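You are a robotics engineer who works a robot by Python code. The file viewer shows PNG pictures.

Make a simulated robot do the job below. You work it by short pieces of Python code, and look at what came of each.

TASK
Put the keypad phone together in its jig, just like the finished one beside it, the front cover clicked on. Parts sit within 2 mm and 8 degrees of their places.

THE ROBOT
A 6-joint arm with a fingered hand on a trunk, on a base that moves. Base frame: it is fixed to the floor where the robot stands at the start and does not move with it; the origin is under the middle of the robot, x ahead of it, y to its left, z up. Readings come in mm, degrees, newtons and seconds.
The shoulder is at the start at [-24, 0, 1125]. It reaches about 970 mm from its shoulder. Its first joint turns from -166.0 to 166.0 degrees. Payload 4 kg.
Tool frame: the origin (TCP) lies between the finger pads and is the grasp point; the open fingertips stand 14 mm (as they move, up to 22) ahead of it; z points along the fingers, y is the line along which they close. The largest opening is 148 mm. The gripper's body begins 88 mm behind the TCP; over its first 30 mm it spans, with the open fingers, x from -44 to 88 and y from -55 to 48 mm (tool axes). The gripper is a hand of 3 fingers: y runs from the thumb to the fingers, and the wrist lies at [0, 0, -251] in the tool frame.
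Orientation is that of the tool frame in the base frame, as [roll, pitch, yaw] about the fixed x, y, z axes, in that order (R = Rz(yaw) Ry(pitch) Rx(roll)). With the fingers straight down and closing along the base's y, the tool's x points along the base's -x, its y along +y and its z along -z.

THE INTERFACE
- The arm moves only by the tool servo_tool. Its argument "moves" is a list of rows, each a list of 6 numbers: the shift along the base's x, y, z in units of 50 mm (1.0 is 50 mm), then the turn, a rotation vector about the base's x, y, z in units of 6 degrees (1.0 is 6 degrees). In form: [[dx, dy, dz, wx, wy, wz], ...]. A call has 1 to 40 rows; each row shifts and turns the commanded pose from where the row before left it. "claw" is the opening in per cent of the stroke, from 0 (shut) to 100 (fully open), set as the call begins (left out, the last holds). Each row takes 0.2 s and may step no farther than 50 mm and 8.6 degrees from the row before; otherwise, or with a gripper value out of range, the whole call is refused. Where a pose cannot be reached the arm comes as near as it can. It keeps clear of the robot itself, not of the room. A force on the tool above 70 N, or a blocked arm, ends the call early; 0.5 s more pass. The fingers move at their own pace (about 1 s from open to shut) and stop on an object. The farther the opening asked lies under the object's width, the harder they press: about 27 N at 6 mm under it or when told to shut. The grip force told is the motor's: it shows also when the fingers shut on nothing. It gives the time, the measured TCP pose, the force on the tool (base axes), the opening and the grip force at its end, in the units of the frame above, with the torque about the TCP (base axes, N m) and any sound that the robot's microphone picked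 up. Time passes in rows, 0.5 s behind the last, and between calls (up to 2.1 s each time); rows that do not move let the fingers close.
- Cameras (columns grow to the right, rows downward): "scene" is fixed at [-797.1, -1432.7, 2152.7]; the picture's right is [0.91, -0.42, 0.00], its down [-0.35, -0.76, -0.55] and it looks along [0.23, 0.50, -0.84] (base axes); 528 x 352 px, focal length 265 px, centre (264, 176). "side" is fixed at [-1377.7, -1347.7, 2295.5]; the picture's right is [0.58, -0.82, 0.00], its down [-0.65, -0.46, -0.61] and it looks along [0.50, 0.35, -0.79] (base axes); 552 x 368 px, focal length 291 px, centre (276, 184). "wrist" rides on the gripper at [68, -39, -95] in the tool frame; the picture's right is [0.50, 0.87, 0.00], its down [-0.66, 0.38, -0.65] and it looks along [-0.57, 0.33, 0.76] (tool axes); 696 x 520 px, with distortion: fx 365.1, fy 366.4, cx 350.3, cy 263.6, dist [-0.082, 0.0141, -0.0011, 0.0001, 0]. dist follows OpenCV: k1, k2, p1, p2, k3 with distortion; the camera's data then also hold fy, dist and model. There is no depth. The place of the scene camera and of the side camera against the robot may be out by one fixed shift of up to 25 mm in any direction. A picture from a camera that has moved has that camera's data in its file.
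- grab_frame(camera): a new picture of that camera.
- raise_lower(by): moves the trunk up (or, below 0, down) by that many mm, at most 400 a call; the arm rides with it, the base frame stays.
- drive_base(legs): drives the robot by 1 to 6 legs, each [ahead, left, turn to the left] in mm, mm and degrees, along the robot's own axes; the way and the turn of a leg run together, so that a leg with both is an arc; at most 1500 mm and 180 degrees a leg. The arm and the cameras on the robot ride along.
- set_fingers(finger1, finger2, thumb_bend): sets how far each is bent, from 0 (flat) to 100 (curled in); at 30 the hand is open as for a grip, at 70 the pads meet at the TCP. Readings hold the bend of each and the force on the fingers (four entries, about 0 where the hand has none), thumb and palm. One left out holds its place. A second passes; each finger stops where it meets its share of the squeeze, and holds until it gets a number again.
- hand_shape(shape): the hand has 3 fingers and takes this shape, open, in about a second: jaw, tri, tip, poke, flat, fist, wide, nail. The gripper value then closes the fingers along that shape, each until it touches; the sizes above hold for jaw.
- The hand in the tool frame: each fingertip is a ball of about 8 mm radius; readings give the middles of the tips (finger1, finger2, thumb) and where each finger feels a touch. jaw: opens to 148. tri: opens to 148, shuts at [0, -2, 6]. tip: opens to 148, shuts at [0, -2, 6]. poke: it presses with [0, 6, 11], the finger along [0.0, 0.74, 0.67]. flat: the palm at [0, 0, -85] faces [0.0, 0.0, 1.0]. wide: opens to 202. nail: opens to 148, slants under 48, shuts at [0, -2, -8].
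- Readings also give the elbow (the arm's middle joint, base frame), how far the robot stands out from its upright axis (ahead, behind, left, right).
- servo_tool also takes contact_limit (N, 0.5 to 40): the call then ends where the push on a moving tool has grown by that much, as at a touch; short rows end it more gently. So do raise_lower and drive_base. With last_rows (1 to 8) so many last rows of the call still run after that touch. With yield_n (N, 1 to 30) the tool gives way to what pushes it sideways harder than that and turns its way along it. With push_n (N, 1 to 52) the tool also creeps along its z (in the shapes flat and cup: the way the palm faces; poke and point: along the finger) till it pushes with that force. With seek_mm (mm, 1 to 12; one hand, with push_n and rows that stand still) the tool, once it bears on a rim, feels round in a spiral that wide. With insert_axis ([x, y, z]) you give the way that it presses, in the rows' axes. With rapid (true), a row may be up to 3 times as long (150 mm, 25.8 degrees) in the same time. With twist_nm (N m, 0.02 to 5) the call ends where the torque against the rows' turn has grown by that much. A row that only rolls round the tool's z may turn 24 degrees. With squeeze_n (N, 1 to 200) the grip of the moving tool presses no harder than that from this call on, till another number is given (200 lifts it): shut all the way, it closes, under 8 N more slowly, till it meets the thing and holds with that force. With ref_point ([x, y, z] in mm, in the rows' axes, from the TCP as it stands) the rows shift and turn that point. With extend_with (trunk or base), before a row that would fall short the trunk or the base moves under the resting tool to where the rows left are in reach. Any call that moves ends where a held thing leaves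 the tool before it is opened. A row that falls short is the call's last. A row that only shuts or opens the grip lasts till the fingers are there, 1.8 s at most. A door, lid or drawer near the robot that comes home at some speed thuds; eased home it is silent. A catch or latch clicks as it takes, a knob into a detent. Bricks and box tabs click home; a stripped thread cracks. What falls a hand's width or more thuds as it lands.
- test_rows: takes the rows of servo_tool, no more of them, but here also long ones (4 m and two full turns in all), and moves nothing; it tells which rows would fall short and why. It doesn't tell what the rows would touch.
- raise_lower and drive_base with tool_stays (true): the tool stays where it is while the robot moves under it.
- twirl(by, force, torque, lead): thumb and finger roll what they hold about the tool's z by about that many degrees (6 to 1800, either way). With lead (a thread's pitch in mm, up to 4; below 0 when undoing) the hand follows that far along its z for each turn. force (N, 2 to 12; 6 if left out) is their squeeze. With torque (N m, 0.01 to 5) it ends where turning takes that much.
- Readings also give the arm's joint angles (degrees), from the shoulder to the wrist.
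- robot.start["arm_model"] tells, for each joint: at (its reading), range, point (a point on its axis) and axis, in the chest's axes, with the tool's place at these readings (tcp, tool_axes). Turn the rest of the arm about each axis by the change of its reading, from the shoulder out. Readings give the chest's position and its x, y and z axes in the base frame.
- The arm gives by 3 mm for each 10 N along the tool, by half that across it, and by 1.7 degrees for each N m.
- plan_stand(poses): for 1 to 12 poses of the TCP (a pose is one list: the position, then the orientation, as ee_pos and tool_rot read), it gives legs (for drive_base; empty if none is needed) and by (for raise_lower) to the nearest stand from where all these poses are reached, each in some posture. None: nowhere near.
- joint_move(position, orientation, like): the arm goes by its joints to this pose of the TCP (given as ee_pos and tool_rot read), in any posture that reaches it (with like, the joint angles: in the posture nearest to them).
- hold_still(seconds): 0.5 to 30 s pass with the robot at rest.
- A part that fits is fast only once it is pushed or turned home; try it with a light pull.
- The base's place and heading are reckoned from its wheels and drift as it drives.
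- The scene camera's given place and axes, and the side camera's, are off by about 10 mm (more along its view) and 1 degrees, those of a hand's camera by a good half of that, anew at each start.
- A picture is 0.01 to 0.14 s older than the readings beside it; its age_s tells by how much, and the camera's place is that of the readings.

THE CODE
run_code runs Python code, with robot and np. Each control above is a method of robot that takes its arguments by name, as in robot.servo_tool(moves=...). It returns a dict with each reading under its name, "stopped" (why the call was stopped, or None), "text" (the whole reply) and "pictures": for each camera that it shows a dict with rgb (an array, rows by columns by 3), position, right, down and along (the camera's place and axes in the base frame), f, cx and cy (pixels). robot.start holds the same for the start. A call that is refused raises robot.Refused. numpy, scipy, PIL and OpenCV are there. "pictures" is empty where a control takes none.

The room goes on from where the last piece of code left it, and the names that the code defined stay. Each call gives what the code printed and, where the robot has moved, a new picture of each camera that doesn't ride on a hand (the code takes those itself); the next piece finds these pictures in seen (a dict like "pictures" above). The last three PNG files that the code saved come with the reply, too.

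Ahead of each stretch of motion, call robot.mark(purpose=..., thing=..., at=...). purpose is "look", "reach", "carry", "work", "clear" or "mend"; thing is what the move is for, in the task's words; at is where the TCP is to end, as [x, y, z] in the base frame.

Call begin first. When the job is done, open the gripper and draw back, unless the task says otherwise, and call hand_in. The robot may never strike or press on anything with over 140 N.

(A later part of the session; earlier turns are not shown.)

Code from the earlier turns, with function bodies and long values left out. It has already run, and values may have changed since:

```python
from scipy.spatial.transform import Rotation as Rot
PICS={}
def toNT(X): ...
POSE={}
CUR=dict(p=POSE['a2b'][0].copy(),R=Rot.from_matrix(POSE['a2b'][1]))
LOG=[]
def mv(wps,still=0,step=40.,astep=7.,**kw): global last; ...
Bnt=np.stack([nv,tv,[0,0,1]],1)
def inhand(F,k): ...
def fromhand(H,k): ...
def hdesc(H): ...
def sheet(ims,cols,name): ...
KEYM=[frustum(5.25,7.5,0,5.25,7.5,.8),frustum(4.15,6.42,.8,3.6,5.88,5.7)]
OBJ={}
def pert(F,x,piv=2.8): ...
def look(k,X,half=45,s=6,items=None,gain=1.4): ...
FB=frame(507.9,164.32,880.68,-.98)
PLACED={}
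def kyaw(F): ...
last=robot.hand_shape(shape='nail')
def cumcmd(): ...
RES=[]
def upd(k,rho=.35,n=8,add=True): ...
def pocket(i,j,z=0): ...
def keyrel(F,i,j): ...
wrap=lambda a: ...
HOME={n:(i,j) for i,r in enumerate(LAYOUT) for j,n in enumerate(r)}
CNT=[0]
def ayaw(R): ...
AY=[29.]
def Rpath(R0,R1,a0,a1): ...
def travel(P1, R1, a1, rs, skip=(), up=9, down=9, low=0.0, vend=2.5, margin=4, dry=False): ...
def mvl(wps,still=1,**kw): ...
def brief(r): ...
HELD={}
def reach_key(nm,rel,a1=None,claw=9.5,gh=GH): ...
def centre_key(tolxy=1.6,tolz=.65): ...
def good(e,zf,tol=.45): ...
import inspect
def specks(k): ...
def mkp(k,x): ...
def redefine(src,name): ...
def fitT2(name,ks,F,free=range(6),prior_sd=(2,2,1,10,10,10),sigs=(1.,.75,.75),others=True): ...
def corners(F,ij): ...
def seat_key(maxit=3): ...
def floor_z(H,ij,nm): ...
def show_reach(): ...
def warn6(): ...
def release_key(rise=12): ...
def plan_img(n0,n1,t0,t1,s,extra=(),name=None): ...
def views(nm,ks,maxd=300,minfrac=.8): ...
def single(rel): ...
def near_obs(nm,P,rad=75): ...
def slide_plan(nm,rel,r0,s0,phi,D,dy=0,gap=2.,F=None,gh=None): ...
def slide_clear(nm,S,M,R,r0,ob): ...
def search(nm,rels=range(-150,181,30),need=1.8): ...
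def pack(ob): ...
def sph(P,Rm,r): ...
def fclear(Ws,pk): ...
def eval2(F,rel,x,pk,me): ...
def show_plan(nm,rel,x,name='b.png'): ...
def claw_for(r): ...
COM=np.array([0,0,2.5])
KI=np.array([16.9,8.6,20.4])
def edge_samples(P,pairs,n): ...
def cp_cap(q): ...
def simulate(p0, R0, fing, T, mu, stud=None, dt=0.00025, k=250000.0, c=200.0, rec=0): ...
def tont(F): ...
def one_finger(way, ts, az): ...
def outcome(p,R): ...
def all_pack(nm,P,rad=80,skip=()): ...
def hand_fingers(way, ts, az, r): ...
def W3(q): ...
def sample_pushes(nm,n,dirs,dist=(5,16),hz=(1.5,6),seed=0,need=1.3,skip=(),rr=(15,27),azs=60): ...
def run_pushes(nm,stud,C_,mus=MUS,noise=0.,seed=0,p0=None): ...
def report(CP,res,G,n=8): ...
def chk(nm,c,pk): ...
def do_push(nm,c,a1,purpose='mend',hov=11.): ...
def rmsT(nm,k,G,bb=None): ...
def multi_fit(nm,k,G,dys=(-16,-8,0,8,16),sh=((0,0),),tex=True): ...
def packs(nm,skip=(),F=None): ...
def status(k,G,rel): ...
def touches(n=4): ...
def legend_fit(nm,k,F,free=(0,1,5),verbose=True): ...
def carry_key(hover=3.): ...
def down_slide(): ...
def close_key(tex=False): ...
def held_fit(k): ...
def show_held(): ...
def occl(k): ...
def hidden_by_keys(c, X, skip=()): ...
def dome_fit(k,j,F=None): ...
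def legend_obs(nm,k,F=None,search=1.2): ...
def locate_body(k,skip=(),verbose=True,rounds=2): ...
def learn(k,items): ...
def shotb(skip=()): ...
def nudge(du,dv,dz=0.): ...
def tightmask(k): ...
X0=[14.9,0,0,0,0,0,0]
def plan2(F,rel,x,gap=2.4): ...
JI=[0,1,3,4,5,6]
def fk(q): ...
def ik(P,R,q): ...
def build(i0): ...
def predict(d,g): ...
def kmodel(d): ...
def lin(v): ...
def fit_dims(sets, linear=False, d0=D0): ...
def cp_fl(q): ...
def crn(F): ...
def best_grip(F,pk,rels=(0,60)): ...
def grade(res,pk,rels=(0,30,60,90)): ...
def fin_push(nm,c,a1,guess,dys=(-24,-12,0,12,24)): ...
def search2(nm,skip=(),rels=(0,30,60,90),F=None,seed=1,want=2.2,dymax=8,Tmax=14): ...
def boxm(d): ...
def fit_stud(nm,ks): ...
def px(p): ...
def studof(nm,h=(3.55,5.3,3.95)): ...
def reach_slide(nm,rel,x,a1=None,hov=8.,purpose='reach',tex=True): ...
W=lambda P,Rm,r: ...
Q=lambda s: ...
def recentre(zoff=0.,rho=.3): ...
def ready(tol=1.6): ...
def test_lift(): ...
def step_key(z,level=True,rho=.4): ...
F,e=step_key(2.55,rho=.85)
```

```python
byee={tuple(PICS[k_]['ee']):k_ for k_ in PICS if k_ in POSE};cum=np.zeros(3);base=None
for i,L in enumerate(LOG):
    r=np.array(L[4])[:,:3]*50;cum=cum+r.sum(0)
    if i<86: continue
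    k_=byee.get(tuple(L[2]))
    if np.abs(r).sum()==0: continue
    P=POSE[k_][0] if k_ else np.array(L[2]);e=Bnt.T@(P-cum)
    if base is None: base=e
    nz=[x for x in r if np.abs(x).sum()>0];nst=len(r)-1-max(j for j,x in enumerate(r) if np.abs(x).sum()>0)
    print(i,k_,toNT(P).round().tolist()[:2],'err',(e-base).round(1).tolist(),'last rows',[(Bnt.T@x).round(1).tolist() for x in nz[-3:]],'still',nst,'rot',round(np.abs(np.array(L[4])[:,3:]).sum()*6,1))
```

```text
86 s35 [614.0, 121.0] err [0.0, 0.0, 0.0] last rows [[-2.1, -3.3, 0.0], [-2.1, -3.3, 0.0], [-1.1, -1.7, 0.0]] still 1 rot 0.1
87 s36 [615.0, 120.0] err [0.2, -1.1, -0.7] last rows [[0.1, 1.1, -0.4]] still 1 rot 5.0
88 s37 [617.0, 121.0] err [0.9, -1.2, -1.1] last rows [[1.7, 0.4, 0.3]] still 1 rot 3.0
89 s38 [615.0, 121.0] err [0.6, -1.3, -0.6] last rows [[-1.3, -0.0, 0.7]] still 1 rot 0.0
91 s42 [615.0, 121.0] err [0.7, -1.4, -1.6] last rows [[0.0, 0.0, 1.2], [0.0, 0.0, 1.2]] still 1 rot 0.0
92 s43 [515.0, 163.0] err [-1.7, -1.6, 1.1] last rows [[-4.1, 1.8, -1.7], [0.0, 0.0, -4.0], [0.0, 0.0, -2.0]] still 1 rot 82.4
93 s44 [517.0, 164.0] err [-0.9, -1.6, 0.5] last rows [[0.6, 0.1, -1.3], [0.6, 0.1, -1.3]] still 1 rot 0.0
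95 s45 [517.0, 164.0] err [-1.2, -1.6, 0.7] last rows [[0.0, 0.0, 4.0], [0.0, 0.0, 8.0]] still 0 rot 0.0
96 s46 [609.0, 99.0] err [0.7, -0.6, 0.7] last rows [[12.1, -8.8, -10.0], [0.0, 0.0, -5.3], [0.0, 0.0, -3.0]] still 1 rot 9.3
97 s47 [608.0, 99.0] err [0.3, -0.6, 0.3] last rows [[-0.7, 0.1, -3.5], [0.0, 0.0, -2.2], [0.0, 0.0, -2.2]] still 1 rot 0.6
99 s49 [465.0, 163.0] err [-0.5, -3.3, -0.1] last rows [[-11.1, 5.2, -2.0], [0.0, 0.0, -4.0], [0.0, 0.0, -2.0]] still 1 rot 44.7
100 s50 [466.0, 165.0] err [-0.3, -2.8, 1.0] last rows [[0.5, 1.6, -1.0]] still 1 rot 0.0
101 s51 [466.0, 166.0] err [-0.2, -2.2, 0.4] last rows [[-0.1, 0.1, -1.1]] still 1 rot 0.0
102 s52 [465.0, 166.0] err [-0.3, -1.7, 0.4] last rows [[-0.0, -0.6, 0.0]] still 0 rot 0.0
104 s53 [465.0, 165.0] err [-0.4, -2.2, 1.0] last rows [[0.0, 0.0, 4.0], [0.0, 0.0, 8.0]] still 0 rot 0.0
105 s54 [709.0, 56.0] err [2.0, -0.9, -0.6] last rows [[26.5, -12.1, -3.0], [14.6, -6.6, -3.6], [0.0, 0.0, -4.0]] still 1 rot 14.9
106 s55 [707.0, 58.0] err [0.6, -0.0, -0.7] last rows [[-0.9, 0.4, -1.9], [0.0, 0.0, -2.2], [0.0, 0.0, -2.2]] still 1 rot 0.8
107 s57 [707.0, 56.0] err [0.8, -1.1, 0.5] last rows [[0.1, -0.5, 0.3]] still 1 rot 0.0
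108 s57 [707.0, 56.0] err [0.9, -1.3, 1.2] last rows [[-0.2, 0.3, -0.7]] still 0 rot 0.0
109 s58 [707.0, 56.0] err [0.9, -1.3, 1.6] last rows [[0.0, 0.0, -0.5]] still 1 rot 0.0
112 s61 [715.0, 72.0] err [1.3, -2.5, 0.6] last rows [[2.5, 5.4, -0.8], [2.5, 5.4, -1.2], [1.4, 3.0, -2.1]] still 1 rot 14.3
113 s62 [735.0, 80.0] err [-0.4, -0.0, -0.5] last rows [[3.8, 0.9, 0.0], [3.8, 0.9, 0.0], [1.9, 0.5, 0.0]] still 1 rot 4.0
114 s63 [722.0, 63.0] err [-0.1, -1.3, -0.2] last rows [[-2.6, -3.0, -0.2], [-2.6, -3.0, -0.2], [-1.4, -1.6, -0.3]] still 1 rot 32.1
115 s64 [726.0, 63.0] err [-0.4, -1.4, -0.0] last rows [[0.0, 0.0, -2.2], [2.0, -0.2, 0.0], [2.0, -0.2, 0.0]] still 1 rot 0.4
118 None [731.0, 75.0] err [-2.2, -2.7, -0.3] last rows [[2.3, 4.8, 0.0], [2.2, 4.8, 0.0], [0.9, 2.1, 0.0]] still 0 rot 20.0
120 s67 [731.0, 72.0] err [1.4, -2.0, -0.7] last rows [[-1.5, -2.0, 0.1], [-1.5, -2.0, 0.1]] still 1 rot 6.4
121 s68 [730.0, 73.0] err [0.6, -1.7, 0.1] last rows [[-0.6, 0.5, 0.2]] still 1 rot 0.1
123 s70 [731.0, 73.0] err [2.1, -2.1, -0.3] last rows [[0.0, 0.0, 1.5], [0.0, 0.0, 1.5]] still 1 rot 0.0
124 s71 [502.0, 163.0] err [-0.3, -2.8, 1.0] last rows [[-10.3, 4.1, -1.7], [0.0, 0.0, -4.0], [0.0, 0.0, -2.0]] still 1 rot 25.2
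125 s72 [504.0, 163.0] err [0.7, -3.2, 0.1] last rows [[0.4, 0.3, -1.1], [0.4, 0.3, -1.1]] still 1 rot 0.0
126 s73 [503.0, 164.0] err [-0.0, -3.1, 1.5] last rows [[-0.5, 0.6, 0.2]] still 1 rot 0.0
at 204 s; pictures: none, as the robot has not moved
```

```python
j6=np.array([-139.0,4.7,5.6,5.4,5.8,-55.35,-55.0,45.5,48.2,67.1,68.5,68.8,-9.7,-11.65,-39.6,-43.1,-44.9,-36.8,-110.7,-111.2,-110.9,-111.9,-112.5,-145.5,-145.0,-144.6,-146.2,-146.7,-146.8,-130.4,-133.7,-103.5,-121.45,-128.0,-128.4,-142.9,-143.0,-142.7])
def period(x,qs,top=3):
    S=np.abs(np.exp(2j*np.pi*x[None]/qs[:,None]).mean(1));idx=[i for i in np.argsort(-S) if 0<i<len(qs)-1 and S[i]>=S[i-1] and S[i]>=S[i+1]][:top];return [(round(qs[i],4),round(S[i],2)) for i in idx]
print(period(j6,np.arange(.105,.5,.00002)))
CH=(np.array(last['chest position']),np.array(last['chest axes']).T);q=np.array(last['joint angles'])[JI];print(q,last['chest position']);QQ={}
for n in range(CNT[0],3,-1):
    k_='s%d'%n
    if k_ in POSE:
        a=ayaw(Rot.from_matrix(POSE[k_][1]));q0=np.array([15,20,110,10,50,-90-a]);QQ[k_]=ik(POSE[k_][0],POSE[k_][1],q0)
A=np.array(list(QQ.values()));u=np.r_[True,np.abs(np.diff(A[:,:3],axis=0)).max(1)>.06];A=A[u];print(len(A))
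for j in range(5): print(j,period(A[:,j],np.arange(.06,.4,.00005)))
for k_ in ('s73','s72','s71','s53','s52','s51','s50','s49','s45','s44','s43','s22','s21','s20','s19','s17','s15','s13','s12','s11','s10'): print(k_,np.round(QQ[k_],2).tolist())
```

```text
[(np.float64(0.1757), np.float64(0.45)), (np.float64(0.1473), np.float64(0.42)), (np.float64(0.2187), np.float64(0.41))]
[  20.3   21.2  127.     6.8   24.6 -142.7] [113.6, 0.2, 1129.3]
59
0 [(np.float64(0.0688), np.float64(0.36)), (np.float64(0.0676), np.float64(0.35)), (np.float64(0.1453), np.float64(0.34))]
1 [(np.float64(0.0988), np.float64(0.37)), (np.float64(0.0679), np.float64(0.3)), (np.float64(0.0799), np.float64(0.29))]
2 [(np.float64(0.076), np.float64(0.41)), (np.float64(0.144), np.float64(0.35)), (np.float64(0.092), np.float64(0.35))]
3 [(np.float64(0.1128), np.float64(0.28)), (np.float64(0.0998), np.float64(0.28)), (np.float64(0.3712), np.float64(0.28))]
4 [(np.float64(0.1558), np.float64(0.31)), (np.float64(0.072), np.float64(0.31)), (np.float64(0.0782), np.float64(0.3))]
s73 [20.33, 21.31, 126.8, 6.67, 24.7, -142.7]
s72 [20.51, 21.71, 126.43, 6.9, 24.92, -143.08]
s71 [20.46, 21.0, 126.97, 6.74, 24.8, -142.92]
s53 [18.58, 16.46, 133.44, 5.5, 22.67, -144.71]
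s52 [18.44, 18.45, 133.5, 6.01, 20.64, -145.06]
s51 [18.42, 18.45, 133.49, 6.0, 20.64, -145.07]
s50 [18.53, 18.23, 133.39, 5.84, 21.08, -145.1]
s49 [18.94, 18.15, 133.64, 6.46, 20.94, -146.02]
s45 [20.68, 21.11, 124.07, 5.37, 27.55, -111.23]
s44 [20.66, 22.88, 123.95, 5.83, 26.11, -111.71]
s43 [20.63, 22.24, 124.38, 5.72, 26.26, -111.1]
s22 [23.29, 20.96, 124.82, 6.81, 27.12, -55.52]
s21 [23.23, 22.61, 124.84, 7.4, 25.59, -56.16]
s20 [23.09, 22.71, 124.67, 7.04, 25.69, -55.56]
s19 [23.08, 22.22, 125.11, 7.0, 25.72, -55.53]
s17 [23.08, 22.2, 125.14, 7.0, 25.72, -55.52]
s15 [23.02, 22.53, 125.22, 7.05, 25.31, -55.49]
s13 [22.96, 22.38, 124.92, 6.73, 25.82, 4.85]
s12 [22.81, 22.45, 124.75, 6.57, 25.92, 5.11]
s11 [22.83, 22.13, 124.96, 6.6, 26.0, 4.08]
s10 [22.83, 22.19, 124.84, 6.5, 26.09, 4.19]
at 204 s; pictures: none, as the robot has not moved
```

```python
def drop_sim(p0,R0,mu,hu=5.85,hv=8.1,rh=1.7,T=.16,dt=1e-4,k=1e6,c=500.):
    N=len(p0);R=R0.copy();p=p0+R@COM;v=np.zeros((N,3));w=np.zeros((N,3));acc=None;ar=np.arange(N)
    B=KEYM[0][:4].astype(float);T_=KEYM[0][4:].astype(float)
    # rib inner top edges, sampled, against the flange box; flange corners against rib boxes and floor
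    ribs=[(np.array([s*(hu+.4),0,rh/2]),np.array([.4,30,rh/2])) for s in(1,-1)]+[(np.array([0,s*(hv+.4),rh/2]),np.array([30,.4,rh/2])) for s in(1,-1)]
    E=np.vstack([np.array([[s*(hu+.1),y,rh-.1] for y in np.linspace(-7.5,7.5,7)]) for s in(1,-1)]+[np.array([[x,s*(hv+.1),rh-.1] for x in np.linspace(-5.3,5.3,9)]) for s in(1,-1)])
    for it in range(int(T/dt)):
        o=p-R@COM;Rt=R.transpose(0,2,1);X=o[:,None]+B@Rt;Ps=[X];Ns=[np.broadcast_to([0,0,1.],X.shape)];Ds=[-X[...,2]]
        Xs=o[:,None]+(B-np.sign(B)*[.1,.1,0]+[0,0,.1])@Rt
        for cb,hb in ribs:
            q=Xs-cb;e=q-np.clip(q,-(hb-.1),hb-.1);d=np.linalg.norm(e,axis=2);Ps.append(Xs);Ns.append(e/np.maximum(d,1e-6)[...,None]);Ds.append(.2-d)
        q=(E[None]-o[:,None])@R;cp=np.clip(q,[-5.2,-7.4,-.15],[5.2,7.4,.65]);e=cp-q;d=np.linalg.norm(e,axis=2);Ps.append(np.broadcast_to(E,q.shape));Ns.append((e/np.maximum(d,1e-6)[...,None])@Rt);Ds.append(.2-d)
        P=np.concatenate(Ps,1);Nn=np.concatenate(Ns,1);D=np.concatenate(Ds,1);r=P-p[:,None];nc=np.maximum((D>0).sum(1,keepdims=True),1)**.7
        vr=v[:,None]+np.cross(w[:,None],r);vn=(vr*Nn).sum(2);vt=vr-vn[...,None]*Nn;fn=np.where(D>0,np.maximum(k*D*3-c*2*vn,0),0)/nc
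        if acc is None: acc=np.zeros_like(P)
        acc+=vt*dt;ft=(-k*acc-c*vt)/nc[...,None];m=np.linalg.norm(ft,axis=2);ft*=np.minimum(1,mu[:,None]*fn/np.maximum(m,1e-9))[...,None];acc*=np.minimum(1,mu[:,None]*fn*nc/np.maximum(k*np.linalg.norm(acc,axis=2),1e-9))[...,None]
        Fc=fn[...,None]*Nn+ft;v+=(Fc.sum(1)+[0,0,-9810.])*dt;tq=np.einsum('nji,nj->ni',R,np.cross(r,Fc).sum(1));wb=np.einsum('nji,nj->ni',R,w)
        wb+=(tq-np.cross(wb,wb*KI))/KI*dt;w=np.einsum('nij,nj->ni',R,wb);p+=v*dt;R=Rot.from_rotvec(w*dt).as_matrix()@R
    return p-R@COM,R
us=np.arange(0,1.7,.2)
for mu_ in (.4,.9):
    for z in (2.5,3.8):
        p0=np.array([[u,v,z] for u in us for v in us]);o=drop_sim(p0,np.tile(np.eye(3),(len(p0),1,1)),np.full(len(p0),mu_));tl=outcome(*o)[0].reshape(len(us),-1)
        print('mu',mu_,'z',z);print('\n'.join('u%.1f '%u+''.join('.' if t<2 else 'X' for t in row) for u,row in zip(us,tl)))
```

```text
mu 0.4 z 2.5
u0.0 ....XXXXX
u0.2 ....XXXXX
u0.4 ....XXXXX
u0.6 ....XXXXX
u0.8 XXXX..XXX
u1.0 XXXX.XXXX
u1.2 XXXXXXXXX
u1.4 XXXXXXXXX
u1.6 XXXXXXXXX
mu 0.4 z 3.8
u0.0 ....XXXXX
u0.2 ....XXXXX
u0.4 ....XXXXX
u0.6 ....XXXXX
u0.8 XXXX...XX
u1.0 XXXX...XX
u1.2 XXXX..XXX
u1.4 XXXXXXXXX
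u1.6 XXXX..XXX
mu 0.9 z 2.5
u0.0 ....XXXXX
u0.2 ....XXXXX
u0.4 ....XXXXX
u0.6 ....XXXXX
u0.8 XXXX.XXXX
u1.0 XXXXXXXXX
u1.2 XXXXXXXXX
u1.4 XXXXXXXXX
u1.6 XXXXXXXXX
mu 0.9 z 3.8
u0.0 ....XXXXX
u0.2 ....XXXXX
u0.4 ....XXXXX
u0.6 .....XXXX
u0.8 XXXX..XXX
u1.0 XXXX..XXX
u1.2 XXXX..XXX
u1.4 XXXXXXXXX
u1.6 XXXXXXXXX
at 204 s; pictures: none, as the robot has not moved
```

```python
def step_key(z,level=True,rho=.3):
    nm=HELD['nm'];k=HELD['kl'];H=HELD['H'];F=fromhand(H,k);G=pocket(*HOME[nm],z)
    cur=POSE[k][0];e=keyrel(F,*HOME[nm])
    Q=Rot.from_rotvec(-FB[1][:,2]*e[3],degrees=True) if abs(e[3])>.8 and level else Rot.identity()
    P=G[0]+Q.apply(cur-F[0])
    cum,_=cumcmd();loc=[r[0] for r in RES[HELD.get('r0',-3):]];b=np.mean(loc,0) if len(loc)>1 else .6*loc[0]+.4*np.mean([r[0] for r in RES[-8:]],0)
    CUR['p']=cum+b+rho*(cur-cum-b);print('delta',((P-CUR['p'])@FB[1]).round(2))
    mv([(P,Q*CUR['R'],2.)],still=1)
    if last['stopped']: RES[:]=[];HELD['r0']=0
    k=shotb();upd(k);return held_fit(k)
def good(e,zf,tol=.42):
    m=np.radians(abs(e[3]));return abs(e[0])+m*5<tol+.1 and abs(e[1])+m*3<tol+.1 and max(abs(e[0]),abs(e[1]))<tol and e[2]<zf+1.4
HELD['r0']=len(RES)-3
F,e=step_key(2.8)
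if good(e,2.7): release_key()
```

```text
delta [ 0.5  0.1 -0.7]
t 204.9  ee [504.1 163.5 887.7] F [-0.8, 0.8, 0.5] gap 7.6 ff [1.4, 1.3, 1.2] tips [[9.9, 4.6, -8.3], [-10.4, 6.3, -8.3], [-0.7, -11.3, -8.8]] touch [[6.9, 0.2, -0.3], [-5.9, 2.3, -0.8], [4.3, -6.1, -1.4]] j6 -142.8 
body loc s74 [504.76, 164.25, 886.8] moved [0.11, -0.22, 0.2] rot [-0.02, 0.0, 0.01] sd [0.03, 0.08, 0.13] J22:0.1 J52:0.0 END:0.1 7:0.1 BACK:0.1
resid [ 0.82 -0.46  0.69]
key vs pocket [1.52, 0.19, 2.82, -0.14, 0.13, -0.08] in hand [0.01, 0.63, 3.29, -60.24, 0.03, 0.05]
at 205 s; pictures: scene, side
```

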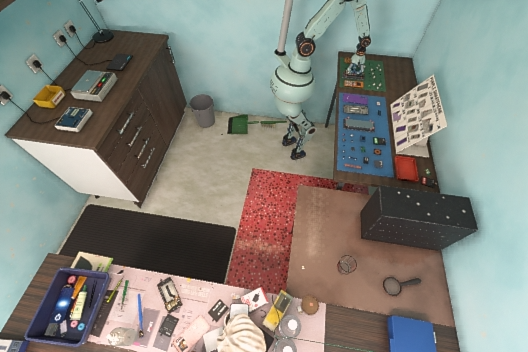

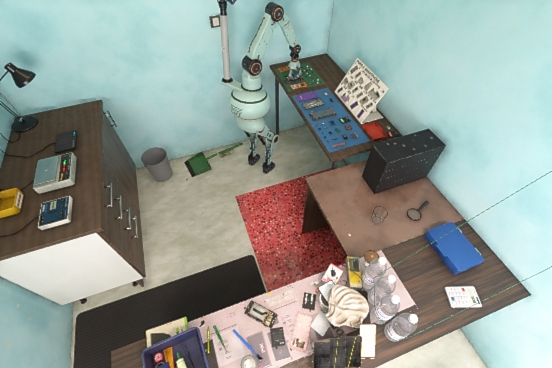

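```python
import inspect, time
F,e=step_key(2.8);print(last['stopped'],good(e,2.7))
```

```text
delta [-0.7 -0.1  0.1]
t 205.4  ee [502.  164.8 886. ] F [0.4, -0.6, -0.4] gap 7.6 ff [1.5, 1.3, 1.2] tips [[9.9, 4.6, -8.3], [-10.4, 6.3, -8.3], [-0.7, -11.3, -8.8]] touch [[7.2, -0.7, -0.4], [-6.1, 2.4, -0.7], [4.0, -5.3, -1.5]] j6 -142.6 
body loc s75 [503.47, 165.09, 886.77] moved [0.16, -0.13, 0.33] rot [-0.05, -0.0, 0.12] sd [0.03, 0.08, 0.13] J22:0.1 J52:0.1 END:0.2 7:0.1 BACK:0.0
resid [0.27 0.47 0.37]
key vs pocket [0.26, 1.02, 2.79, -0.17, 0.22, -0.1] in hand [-0.02, 0.59, 3.29, -60.24, 0.03, 0.05]
None False
at 205 s; pictures: scene, side
```

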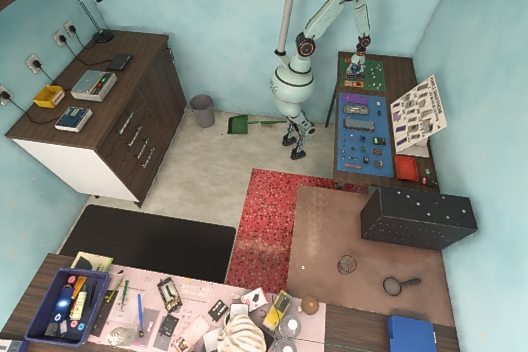

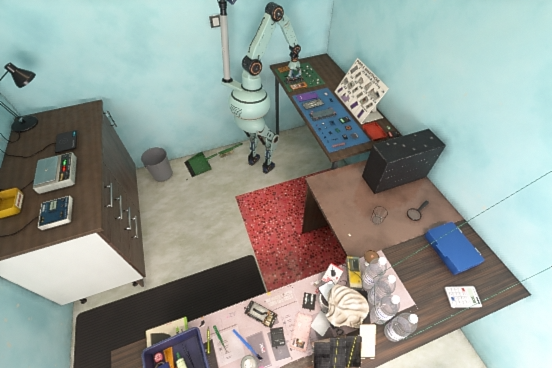

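```python
F,e=step_key(2.8);print(last['stopped'],good(e,2.7))
```

```text
delta [ 0.1 -0.4  0. ]
t 205.9  ee [503.2 164.4 886.3] F [-0.5, -0.9, 0.8] gap 7.6 ff [1.7, 1.5, 1.3] tips [[9.9, 4.6, -8.3], [-10.4, 6.3, -8.3], [-0.7, -11.3, -8.8]] touch [[8.3, 1.1, -0.3], [-6.2, 2.0, -0.6], [2.8, -5.8, -1.3]] j6 -142.8 
body loc s76 [503.62, 164.09, 885.7] moved [-0.09, -0.79, 0.12] rot [-0.01, 0.03, 0.05] sd [0.03, 0.08, 0.13] J22:0.1 J52:0.1 END:0.1 7:0.2 BACK:0.1
resid [ 0.3   0.01 -0.7 ]
key vs pocket [0.41, 0.04, 1.72, -0.21, 0.18, -0.05] in hand [-0.02, 0.61, 3.29, -60.24, 0.03, 0.05]
None True
at 206 s; pictures: scene, side
```

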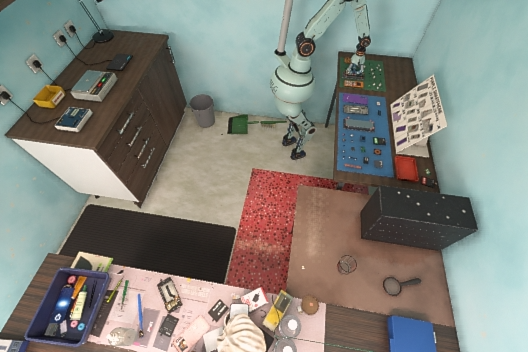

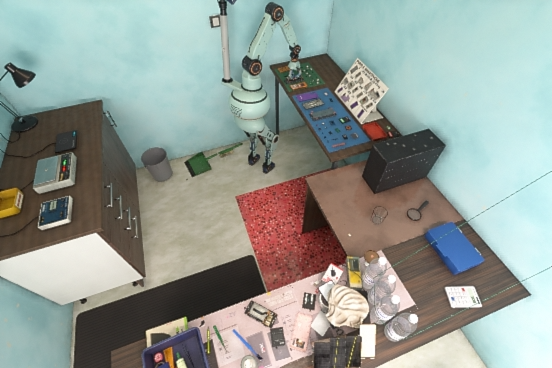

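```python
release_key();HELD.pop('r0',None)
```

```text
t 206.6  ee [503.3 164.5 886.3] F [0.06, -0.08, -0.02] gap 10.8 ff [0.1, 0.1, 0.1] tips [[12.0, 6.9, -8.1], [-11.6, 6.0, -8.2], [0.5, -13.6, -8.0]] touch None j6 -142.8 
t 207.4  ee [501.2 164.5 898.1] F [0.1, -0.1, -0.1] gap 11.1 ff [0.0, 0.1, 0.0] tips [[12.0, 6.9, -8.1], [-12.4, 6.8, -8.2], [0.5, -13.6, -8.0]] touch None j6 -142.4 
body loc s77 [502.43, 163.93, 898.0] moved [0.08, -0.14, 0.32] rot [0.02, -0.05, 0.08] sd [0.04, 0.06, 0.1] J10:0.1 J22:0.2 J32:0.1 J42:0.2 J52:0.1 END:0.1 BACK:0.1
resid [-0.8  -0.03 -0.39]
SEAT OK [0.24, 1.0, -0.61, -0.57, 3.5, -0.47] flat fit [0.36, -0.1, 0.45, 0.55]
at 207 s; pictures: scene, side, c2.png
```

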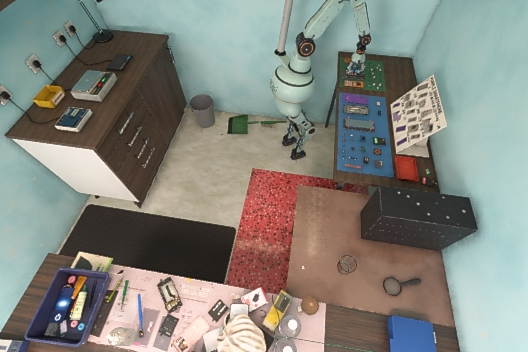

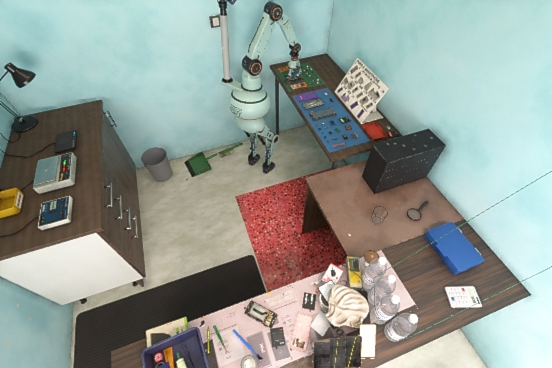

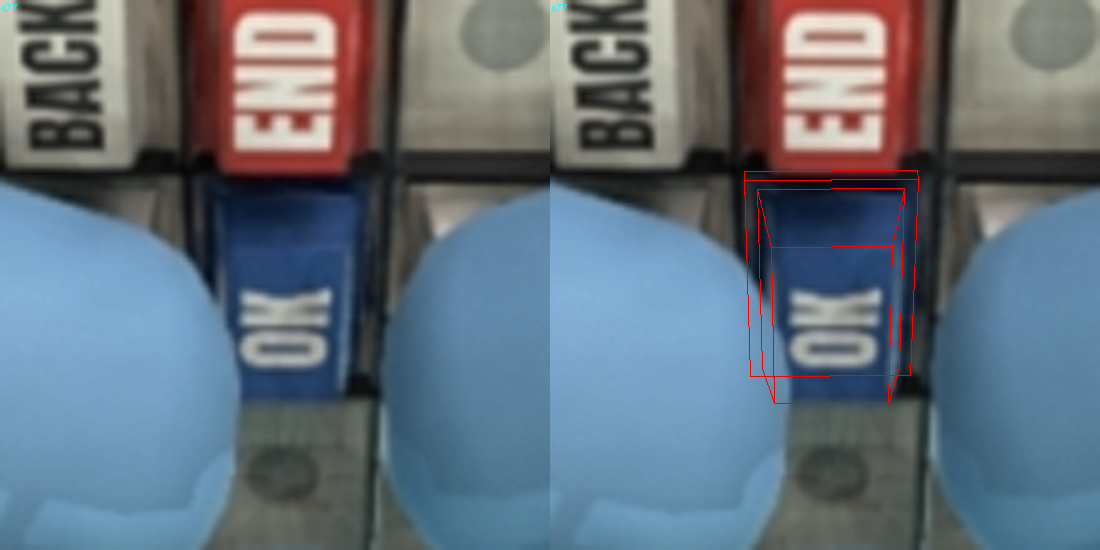

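```python
print(X0, AY, {k:(toNT(v[1][0]).round(1).tolist(), round(kyaw(v[1]),1)) for k,v in OBJ.items() if k not in PLACED and not k.startswith('p')})
for nm in ['5','3','#','*']:
    F=OBJ[nm][1];pk,me=packs(nm)
    for rel in (0,60,120,180,240,300):
        c,ck,nz=eval2(F,rel,X0,pk,me)
        S,M,R=plan2(F,rel,X0)
        print(nm,rel,'clear',round(c[0],1),c[1],'a pick',round(ayaw(R),0),'a place',round(wrap(ayaw(R)-kyaw(F)-1),0))
```

```text
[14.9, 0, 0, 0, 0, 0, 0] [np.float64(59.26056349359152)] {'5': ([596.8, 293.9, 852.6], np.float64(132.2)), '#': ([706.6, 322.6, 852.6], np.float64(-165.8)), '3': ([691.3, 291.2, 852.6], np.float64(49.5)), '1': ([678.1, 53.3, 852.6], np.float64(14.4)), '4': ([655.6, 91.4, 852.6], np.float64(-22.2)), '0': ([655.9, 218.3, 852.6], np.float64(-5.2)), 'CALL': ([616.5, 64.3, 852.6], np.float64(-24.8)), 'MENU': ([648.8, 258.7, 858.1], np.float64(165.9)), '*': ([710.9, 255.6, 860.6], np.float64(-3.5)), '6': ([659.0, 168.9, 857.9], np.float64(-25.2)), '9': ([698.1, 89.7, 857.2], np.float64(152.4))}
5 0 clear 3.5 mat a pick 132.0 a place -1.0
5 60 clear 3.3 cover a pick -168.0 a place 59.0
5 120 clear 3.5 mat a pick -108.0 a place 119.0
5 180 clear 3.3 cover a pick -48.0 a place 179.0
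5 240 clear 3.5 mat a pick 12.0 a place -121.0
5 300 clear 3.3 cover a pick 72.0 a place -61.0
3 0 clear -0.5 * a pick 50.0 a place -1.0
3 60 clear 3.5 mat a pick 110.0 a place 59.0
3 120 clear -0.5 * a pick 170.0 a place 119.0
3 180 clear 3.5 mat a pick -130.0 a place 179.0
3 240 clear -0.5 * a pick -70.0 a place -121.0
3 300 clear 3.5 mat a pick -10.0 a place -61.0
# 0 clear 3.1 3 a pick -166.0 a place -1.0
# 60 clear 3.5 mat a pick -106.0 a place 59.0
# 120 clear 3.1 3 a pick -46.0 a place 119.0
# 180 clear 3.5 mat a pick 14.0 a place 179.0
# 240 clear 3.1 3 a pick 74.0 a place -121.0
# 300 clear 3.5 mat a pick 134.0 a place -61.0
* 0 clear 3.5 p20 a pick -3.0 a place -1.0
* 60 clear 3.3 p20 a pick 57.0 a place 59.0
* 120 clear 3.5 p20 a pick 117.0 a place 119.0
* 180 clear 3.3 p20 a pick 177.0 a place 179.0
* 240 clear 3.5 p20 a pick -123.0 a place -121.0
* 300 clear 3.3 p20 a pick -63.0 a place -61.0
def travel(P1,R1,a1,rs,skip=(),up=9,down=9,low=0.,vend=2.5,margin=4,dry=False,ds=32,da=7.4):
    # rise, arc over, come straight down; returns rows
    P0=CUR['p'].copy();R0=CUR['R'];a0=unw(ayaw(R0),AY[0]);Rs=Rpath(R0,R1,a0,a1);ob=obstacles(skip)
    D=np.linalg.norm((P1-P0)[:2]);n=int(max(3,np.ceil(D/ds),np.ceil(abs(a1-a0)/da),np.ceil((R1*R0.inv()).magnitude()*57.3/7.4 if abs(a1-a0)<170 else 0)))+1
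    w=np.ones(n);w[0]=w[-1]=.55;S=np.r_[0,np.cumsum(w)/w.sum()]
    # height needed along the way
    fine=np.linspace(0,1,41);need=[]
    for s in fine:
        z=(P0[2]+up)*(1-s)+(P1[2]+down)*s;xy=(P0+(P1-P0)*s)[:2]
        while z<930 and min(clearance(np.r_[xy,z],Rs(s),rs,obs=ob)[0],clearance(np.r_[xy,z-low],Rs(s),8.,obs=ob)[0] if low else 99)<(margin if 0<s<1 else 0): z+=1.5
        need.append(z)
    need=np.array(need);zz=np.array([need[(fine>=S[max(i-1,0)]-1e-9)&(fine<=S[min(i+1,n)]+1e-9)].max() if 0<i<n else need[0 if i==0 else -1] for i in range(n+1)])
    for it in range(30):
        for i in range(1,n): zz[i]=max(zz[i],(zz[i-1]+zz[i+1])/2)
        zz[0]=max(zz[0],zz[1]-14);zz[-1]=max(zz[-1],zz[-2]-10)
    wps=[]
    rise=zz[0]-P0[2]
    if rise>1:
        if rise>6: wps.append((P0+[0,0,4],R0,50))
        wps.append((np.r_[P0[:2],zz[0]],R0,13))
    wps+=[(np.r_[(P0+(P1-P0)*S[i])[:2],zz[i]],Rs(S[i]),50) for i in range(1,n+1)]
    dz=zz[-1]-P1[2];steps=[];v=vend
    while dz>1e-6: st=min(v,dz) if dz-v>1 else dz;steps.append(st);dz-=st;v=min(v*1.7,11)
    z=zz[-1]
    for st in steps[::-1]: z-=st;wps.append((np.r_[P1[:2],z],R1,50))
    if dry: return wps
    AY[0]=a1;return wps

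at 207 s; pictures: none, as the robot has not moved
```

```python
k=reach_slide('5',240,X0,a1=12.)
```

```text
t 209.5  ee [595.6 295.9 861.9] F [-0.4, -0.9, -0.6] gap 14.0 ff [0.0, 0.1, 0.1] tips [[13.1, 8.2, -8.9], [-13.0, 6.4, -8.3], [0.2, -15.1, -8.2]] touch None j6 -79.2 
loc s78 [596.19 295.89 862.23] d [-0.36  0.01  0.07] sd [0.17 0.18 0.23] 5 bad []
resid [-0.64  1.79 -1.46]
[(5.87, [596.78, 293.86, 852.65, 133.17]), (5.87, [596.79, 293.86, 852.65, 133.14]), (5.87, [596.78, 293.86, 852.65, 133.19]), (5.87, [596.79, 293.87, 852.65, 133.17])]
plan now ((np.float64(3.4500000000000908), 'mat'), np.float64(2.187246929372032), np.float64(2.9999999999999982)) hand off [ 0.6 -2.   1.4] r [15.5 14.5 15.1]
at 209 s; pictures: scene, side, c1.png
```

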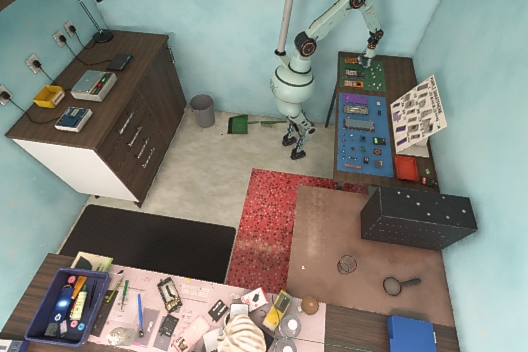

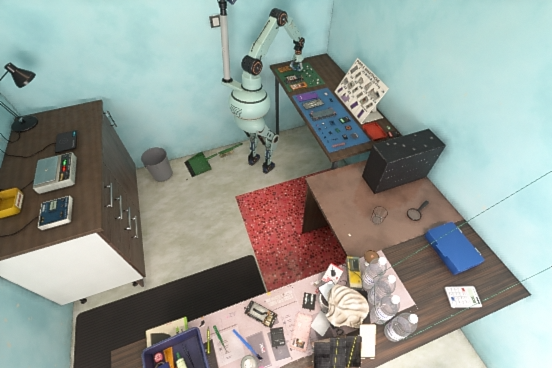

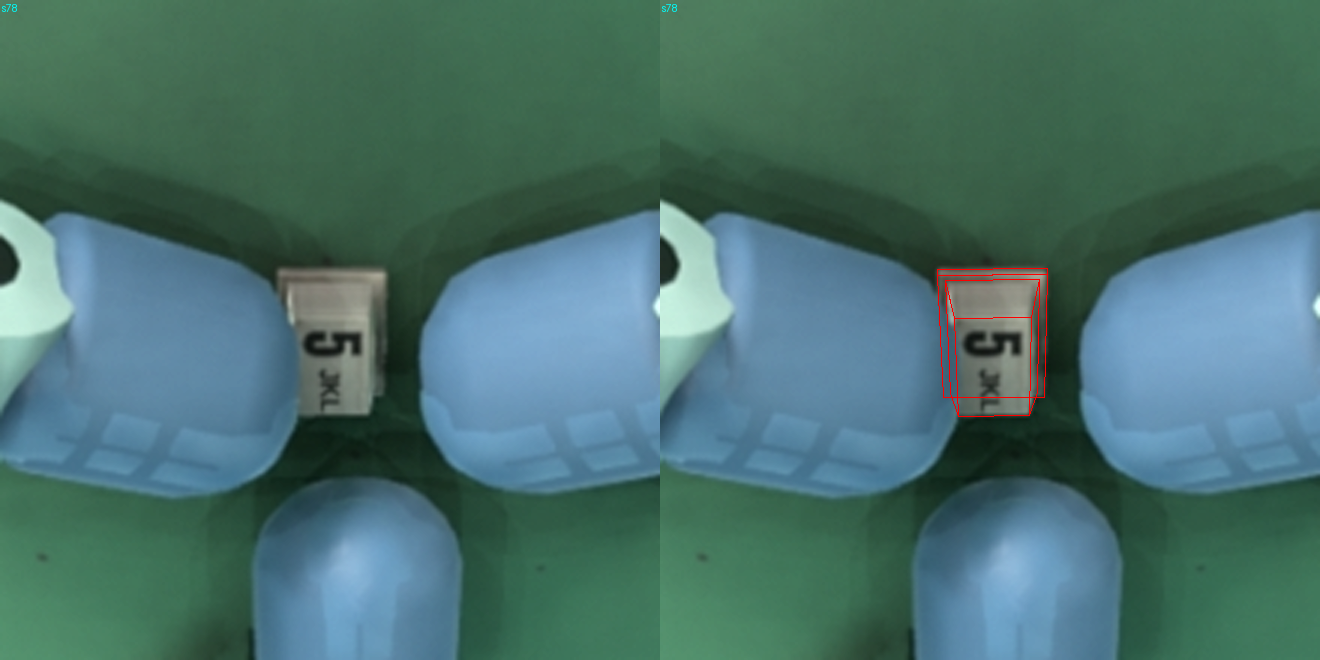

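```python
down_slide()
print(ready())
if ready(): close_key()
```

```text
t 210.4  ee [595.8 293.8 855.8] F [-0.7, -0.5, 0.0] gap 14.0 ff [0.0, 0.0, 0.0] tips [[13.1, 8.2, -8.9], [-13.0, 6.4, -8.3], [0.2, -15.1, -8.2]] touch None j6 -80.1 
loc s79 [596.46 293.99 855.7 ] d [ 0.25 -0.05 -0.05] sd [0.14 0.13 0.15] 6 bad []
resid [-0.58  0.62 -0.33]
[(5.38, [596.75, 293.95, 852.65, 132.87]), (5.38, [596.75, 293.95, 852.65, 132.92]), (5.38, [596.75, 293.95, 852.65, 132.9])]
tips in key frame [[13.8, 7.4, 12.0], [-0.7, -14.3, 11.3], [-12.8, 7.8, 11.3]] height 3.05 rel -119.9 hand tilt [0.2 0.4]
closing clearance (np.float64(3.419603428757614), 'mat') centre off (key frame) [-0.2 -0.2 -0. ]
True
t 211.8  ee [596.4 293.7 856.4] F [-0.26, 0.05, 0.7] gap 7.2 ff [2.2, 1.9, 2.0] tips [[11.1, 6.1, -7.8], [-10.2, 5.2, -8.1], [-0.3, -11.7, -9.6]] touch [[8.2, 0.5, 0.0], [-5.9, 4.5, 0.3], [4.8, -5.9, -1.1]] j6 -80.0 
loc s80 [597.19 294.2  855.64] d [-0.23 -0.18 -0.27] sd [0.18 0.18 0.23] 4 bad []
resid [ 0.14  0.62 -0.37]
[(3.73, [0.59, 0.87, 2.99, 120.27]), (3.73, [0.59, 0.87, 2.99, 120.27]), (3.73, [0.59, 0.87, 2.99, 120.28])]
legend s80 [0.6, 0.85, 2.99, 119.94, 0.12, -0.42] rms 0.07 n 817 sd [0.  0.  0.3]
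legend s80 [0.6, 0.85, 2.99, 119.93, 0.12, -0.42] rms 0.069 n 818 sd [0.  0.  0.3]
r [12.7 11.4 11.7]
touch z [[0.0, 0.2], [0.2, -0.1], [-1.0, -0.6]] mean [[8.0, 0.7, 0.1], [-5.4, 3.7, 0.0], [3.8, -6.5, -0.8]] ff [2.  1.8 2. ] gap 7.2 None
at 213 s; pictures: scene, side, c1.png
```

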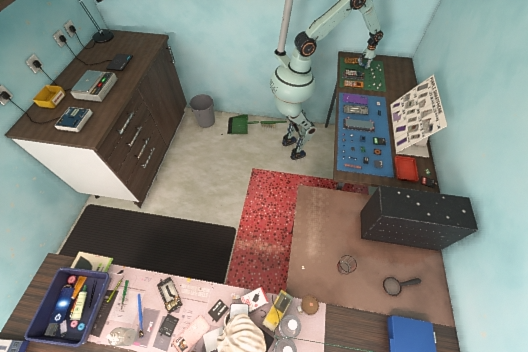

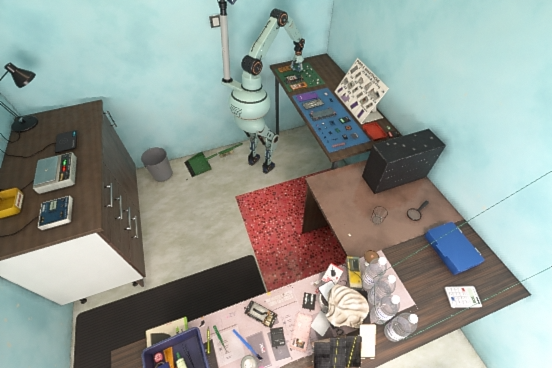

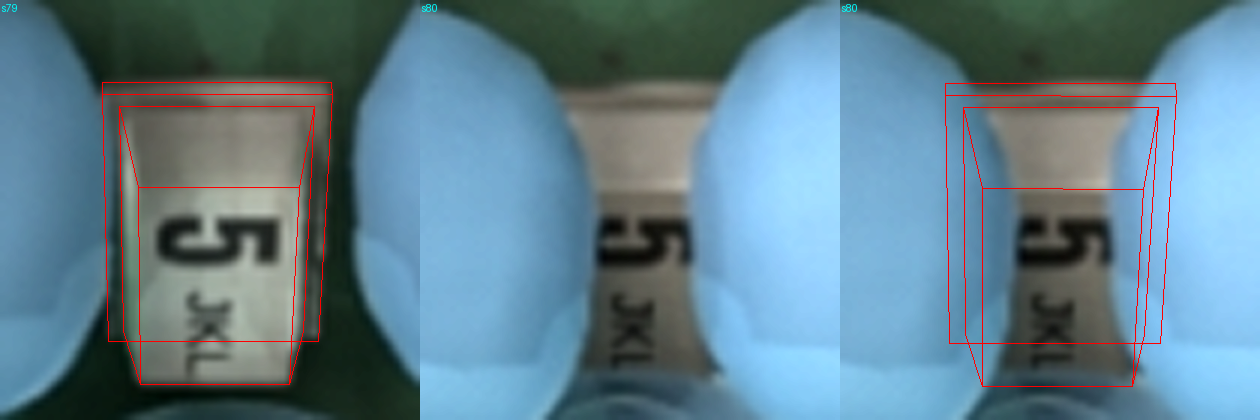

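```python
HELD['a1']=-121.
k=carry_key(3);HELD['r0']=len(RES)-1;print(last['stopped'],AY)
```

```text
t 218.9  ee [475.4 165.1 889.7] F [0.1, 0.1, 0.1] gap 7.0 ff [1.7, 1.8, 1.6] tips [[9.4, 5.7, -8.1], [-10.2, 5.2, -8.1], [0.3, -11.0, -8.1]] touch [[8.0, 1.7, -0.6], [-5.4, 3.3, -0.5], [4.9, -6.1, -1.0]] j6 36.3 
body loc s81 [475.14, 164.04, 888.67] moved [-0.25, -1.06, 0.24] rot [0.09, -0.04, 0.02] sd [0.03, 0.05, 0.09] J10:0.4 J20:0.2 J30:0.2 J50:0.2 END:0.4 7:0.8 BACK:0.3
resid [-1.36 -0.54  0.39]
key vs pocket [-1.56, -0.59, 5.01, -0.04, 0.32, -0.06] in hand [0.67, 0.74, 2.99, 119.93, 0.12, -0.42]
floor 3.1
None [np.float64(-120.90589248573721)]
at 219 s; pictures: scene, side, c1.png
```

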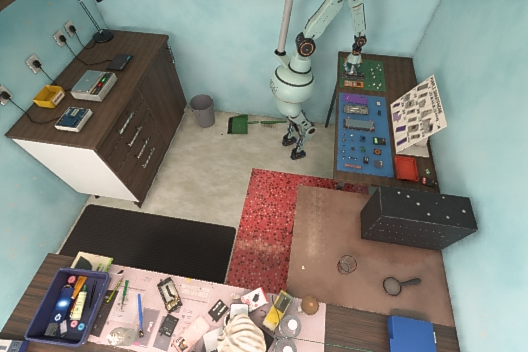

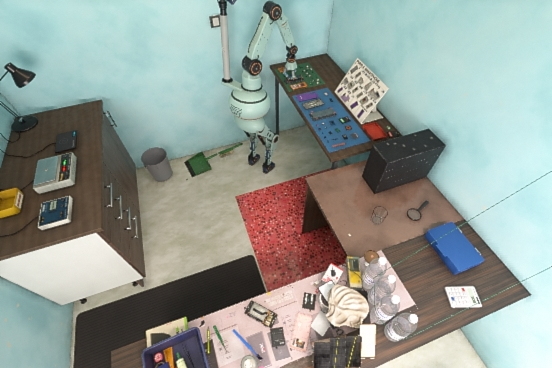

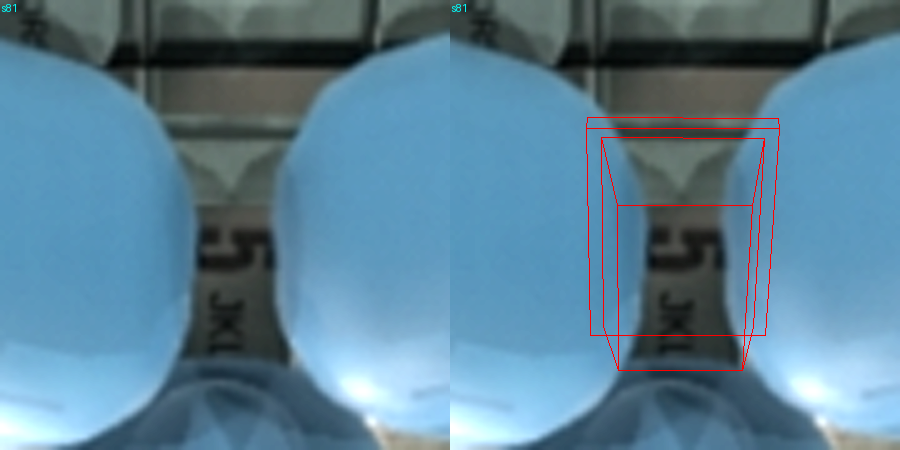

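```python
F,e=step_key(3.0);print(last['stopped'],good(e,2.8))
```

```text
delta [ 1.2  0.4 -1.9]
t 219.5  ee [476.2 167.2 886.4] F [0.0, -0.1, 0.1] gap 6.8 ff [1.2, 0.9, 1.4] tips [[9.4, 5.7, -8.1], [-10.2, 5.2, -8.1], [-0.3, -11.2, -9.1]] touch [[7.0, 0.8, -1.0], [-3.3, 4.4, -0.4], [4.2, -5.7, -1.0]] j6 36.5 
body loc s82 [476.88, 165.38, 886.31] moved [-0.19, -1.07, 0.24] rot [0.01, 0.0, 0.04] sd [0.06, 0.11, 0.16] J30:0.2 END:0.1 7:0.3 BACK:0.1
resid [-0.56  0.23  0.04]
WARNING moved in hand [0.58, 0.54, 2.99, 118.32, 0.13, -0.41]
key vs pocket [-0.06, 0.79, 2.64, -1.6, 0.21, -0.06] in hand [0.58, 0.54, 2.99, 118.32, 0.13, -0.41]
None False
at 220 s; pictures: scene, side
```

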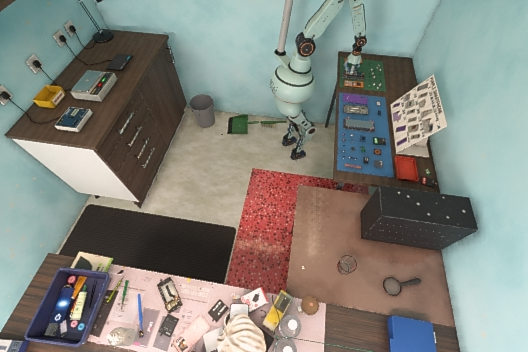

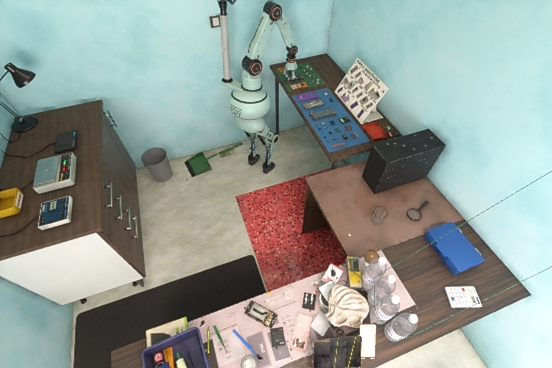

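```python
show_held();touches(2)
k=HELD['kl'];P,Rm=POSE[k][0],POSE[k][1]
```

```text
touch z [[-1.1, -1.1], [-0.1, 0.2], [-0.8, -1.4]] mean [[7.2, 0.8, -1.1], [-4.6, 4.4, 0.0], [3.8, -6.1, -1.1]] ff [1.4 1.4 1.4] gap 7.1 None
at 221 s; pictures: scene, side, c1.png
```

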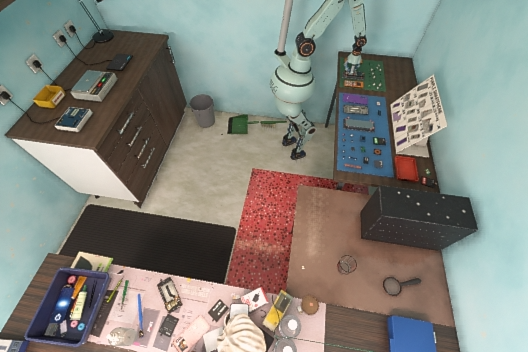

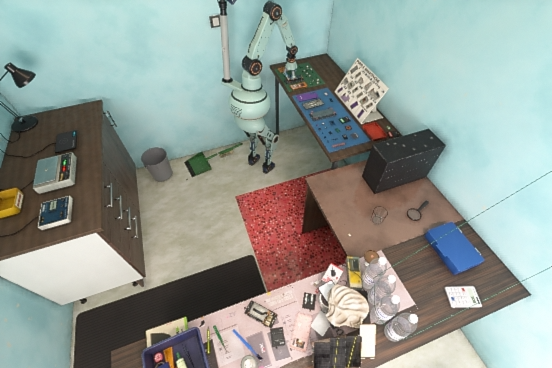

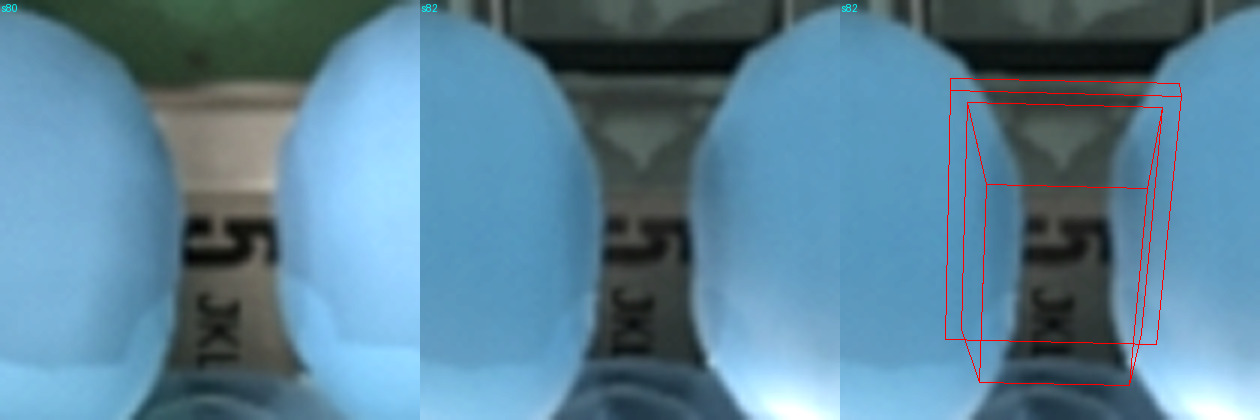

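```python
k=HELD['kl'];F=fromhand(HELD['H'],k)
F1=pert(F,np.r_[0,0,0,0,0,1.6]);print(hdesc(inhand(F1,k)))
F1=legend_fit('5',k,F1,free=(0,1));print(keyrel(F1,*HOME['5']).round(2))
sheet([look(k,F1[0],35,6,items=[],gain=2.8),look(k,F1[0],35,6,items=[(KEYM,F1)],gain=2.8)],2,'c1.png')
```

```text
[0.58, 0.54, 2.99, 119.92, 0.12, -0.42]
legend s82 [0.6, 0.59, 2.99, 119.92, 0.12, -0.42] rms 0.071 n 568 sd [0. 0.]
[-0.   0.8  2.6 -0.   0.2 -0.1]
at 221 s; pictures: c1.png
```

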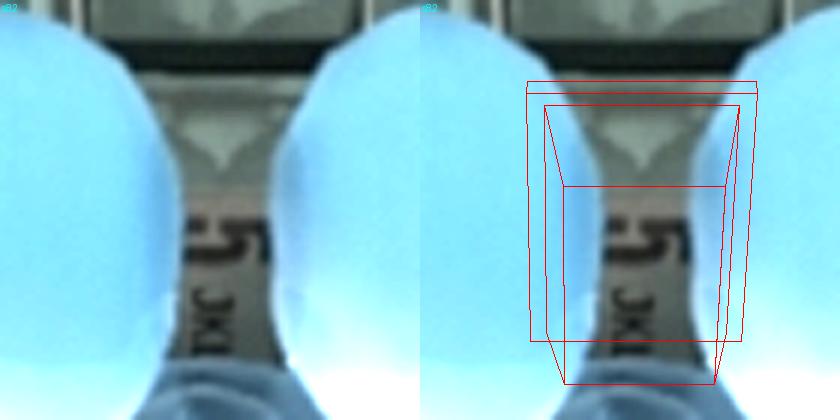

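```python
HELD['H']=inhand(F1,k)
redefine(inspect.getsource(held_fit).replace('<1.5: F=legend','<2.5: F=legend'),'held_fit')
F,e=step_key(2.9);print(last['stopped'],good(e,2.8))
```

```text
delta [ 0.2 -0.5  0.1]
t 221.0  ee [476.3 167.2 886.6] F [-0.2, 0.3, 0.9] gap 7.1 ff [1.6, 1.8, 1.5] tips [[9.4, 5.7, -8.1], [-10.4, 4.8, -8.5], [0.3, -10.3, -7.6]] touch [[7.2, 0.9, -1.0], [-4.9, 3.5, -0.5], [4.7, -5.8, -1.2]] j6 36.5 
body loc s83 [477.1, 165.23, 886.3] moved [-0.16, -1.25, 0.04] rot [-0.05, 0.05, 0.15] sd [0.05, 0.07, 0.11] J30:0.1 J50:0.4 END:0.0 7:0.6 BACK:0.1
resid [-0.35  0.47  0.05]
key vs pocket [0.22, 0.73, 2.63, 0.11, 0.15, -0.08] in hand [0.68, 0.56, 2.99, 119.92, 0.12, -0.42]
None False
at 221 s; pictures: scene, side
```

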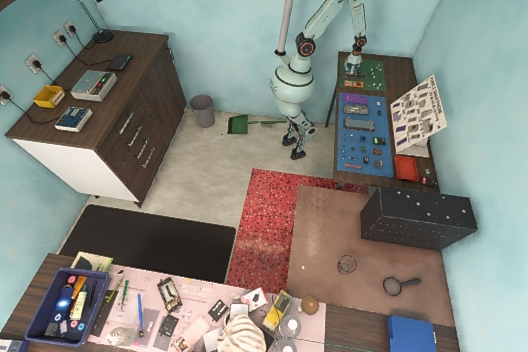

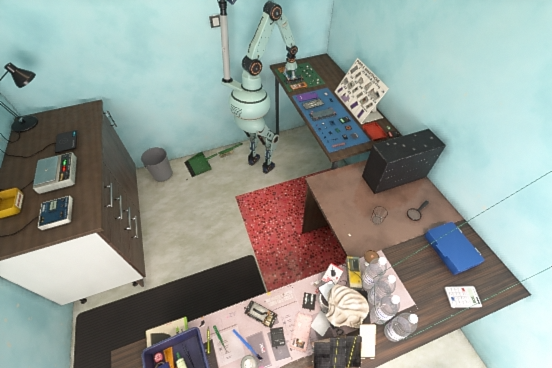

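```python
F,e=nudge(-.1,-.55,0.1);print(last['stopped'],good(e,2.8))
```

```text
t 221.4  ee [475.5 165.  887.6] F [0.4, 0.0, -0.2] gap 7.1 ff [1.6, 1.8, 1.5] tips [[9.4, 5.7, -8.1], [-10.4, 4.8, -8.5], [0.3, -10.3, -7.6]] touch [[6.9, 0.7, -1.4], [-5.0, 4.3, 0.1], [4.7, -6.0, -1.3]] j6 36.3 
body loc s84 [476.39, 164.3, 887.71] moved [-0.25, -1.1, 0.42] rot [0.05, -0.07, -0.03] sd [0.03, 0.05, 0.09] J10:0.4 J20:0.3 J30:0.3 J50:0.0 END:0.4 7:0.8 BACK:0.4
resid [-0.69 -0.01  1.18]
key vs pocket [-0.47, -0.22, 4.05, -0.11, 0.27, -0.05] in hand [0.68, 0.56, 2.99, 119.92, 0.12, -0.42]
None False
at 221 s; pictures: scene, side
```

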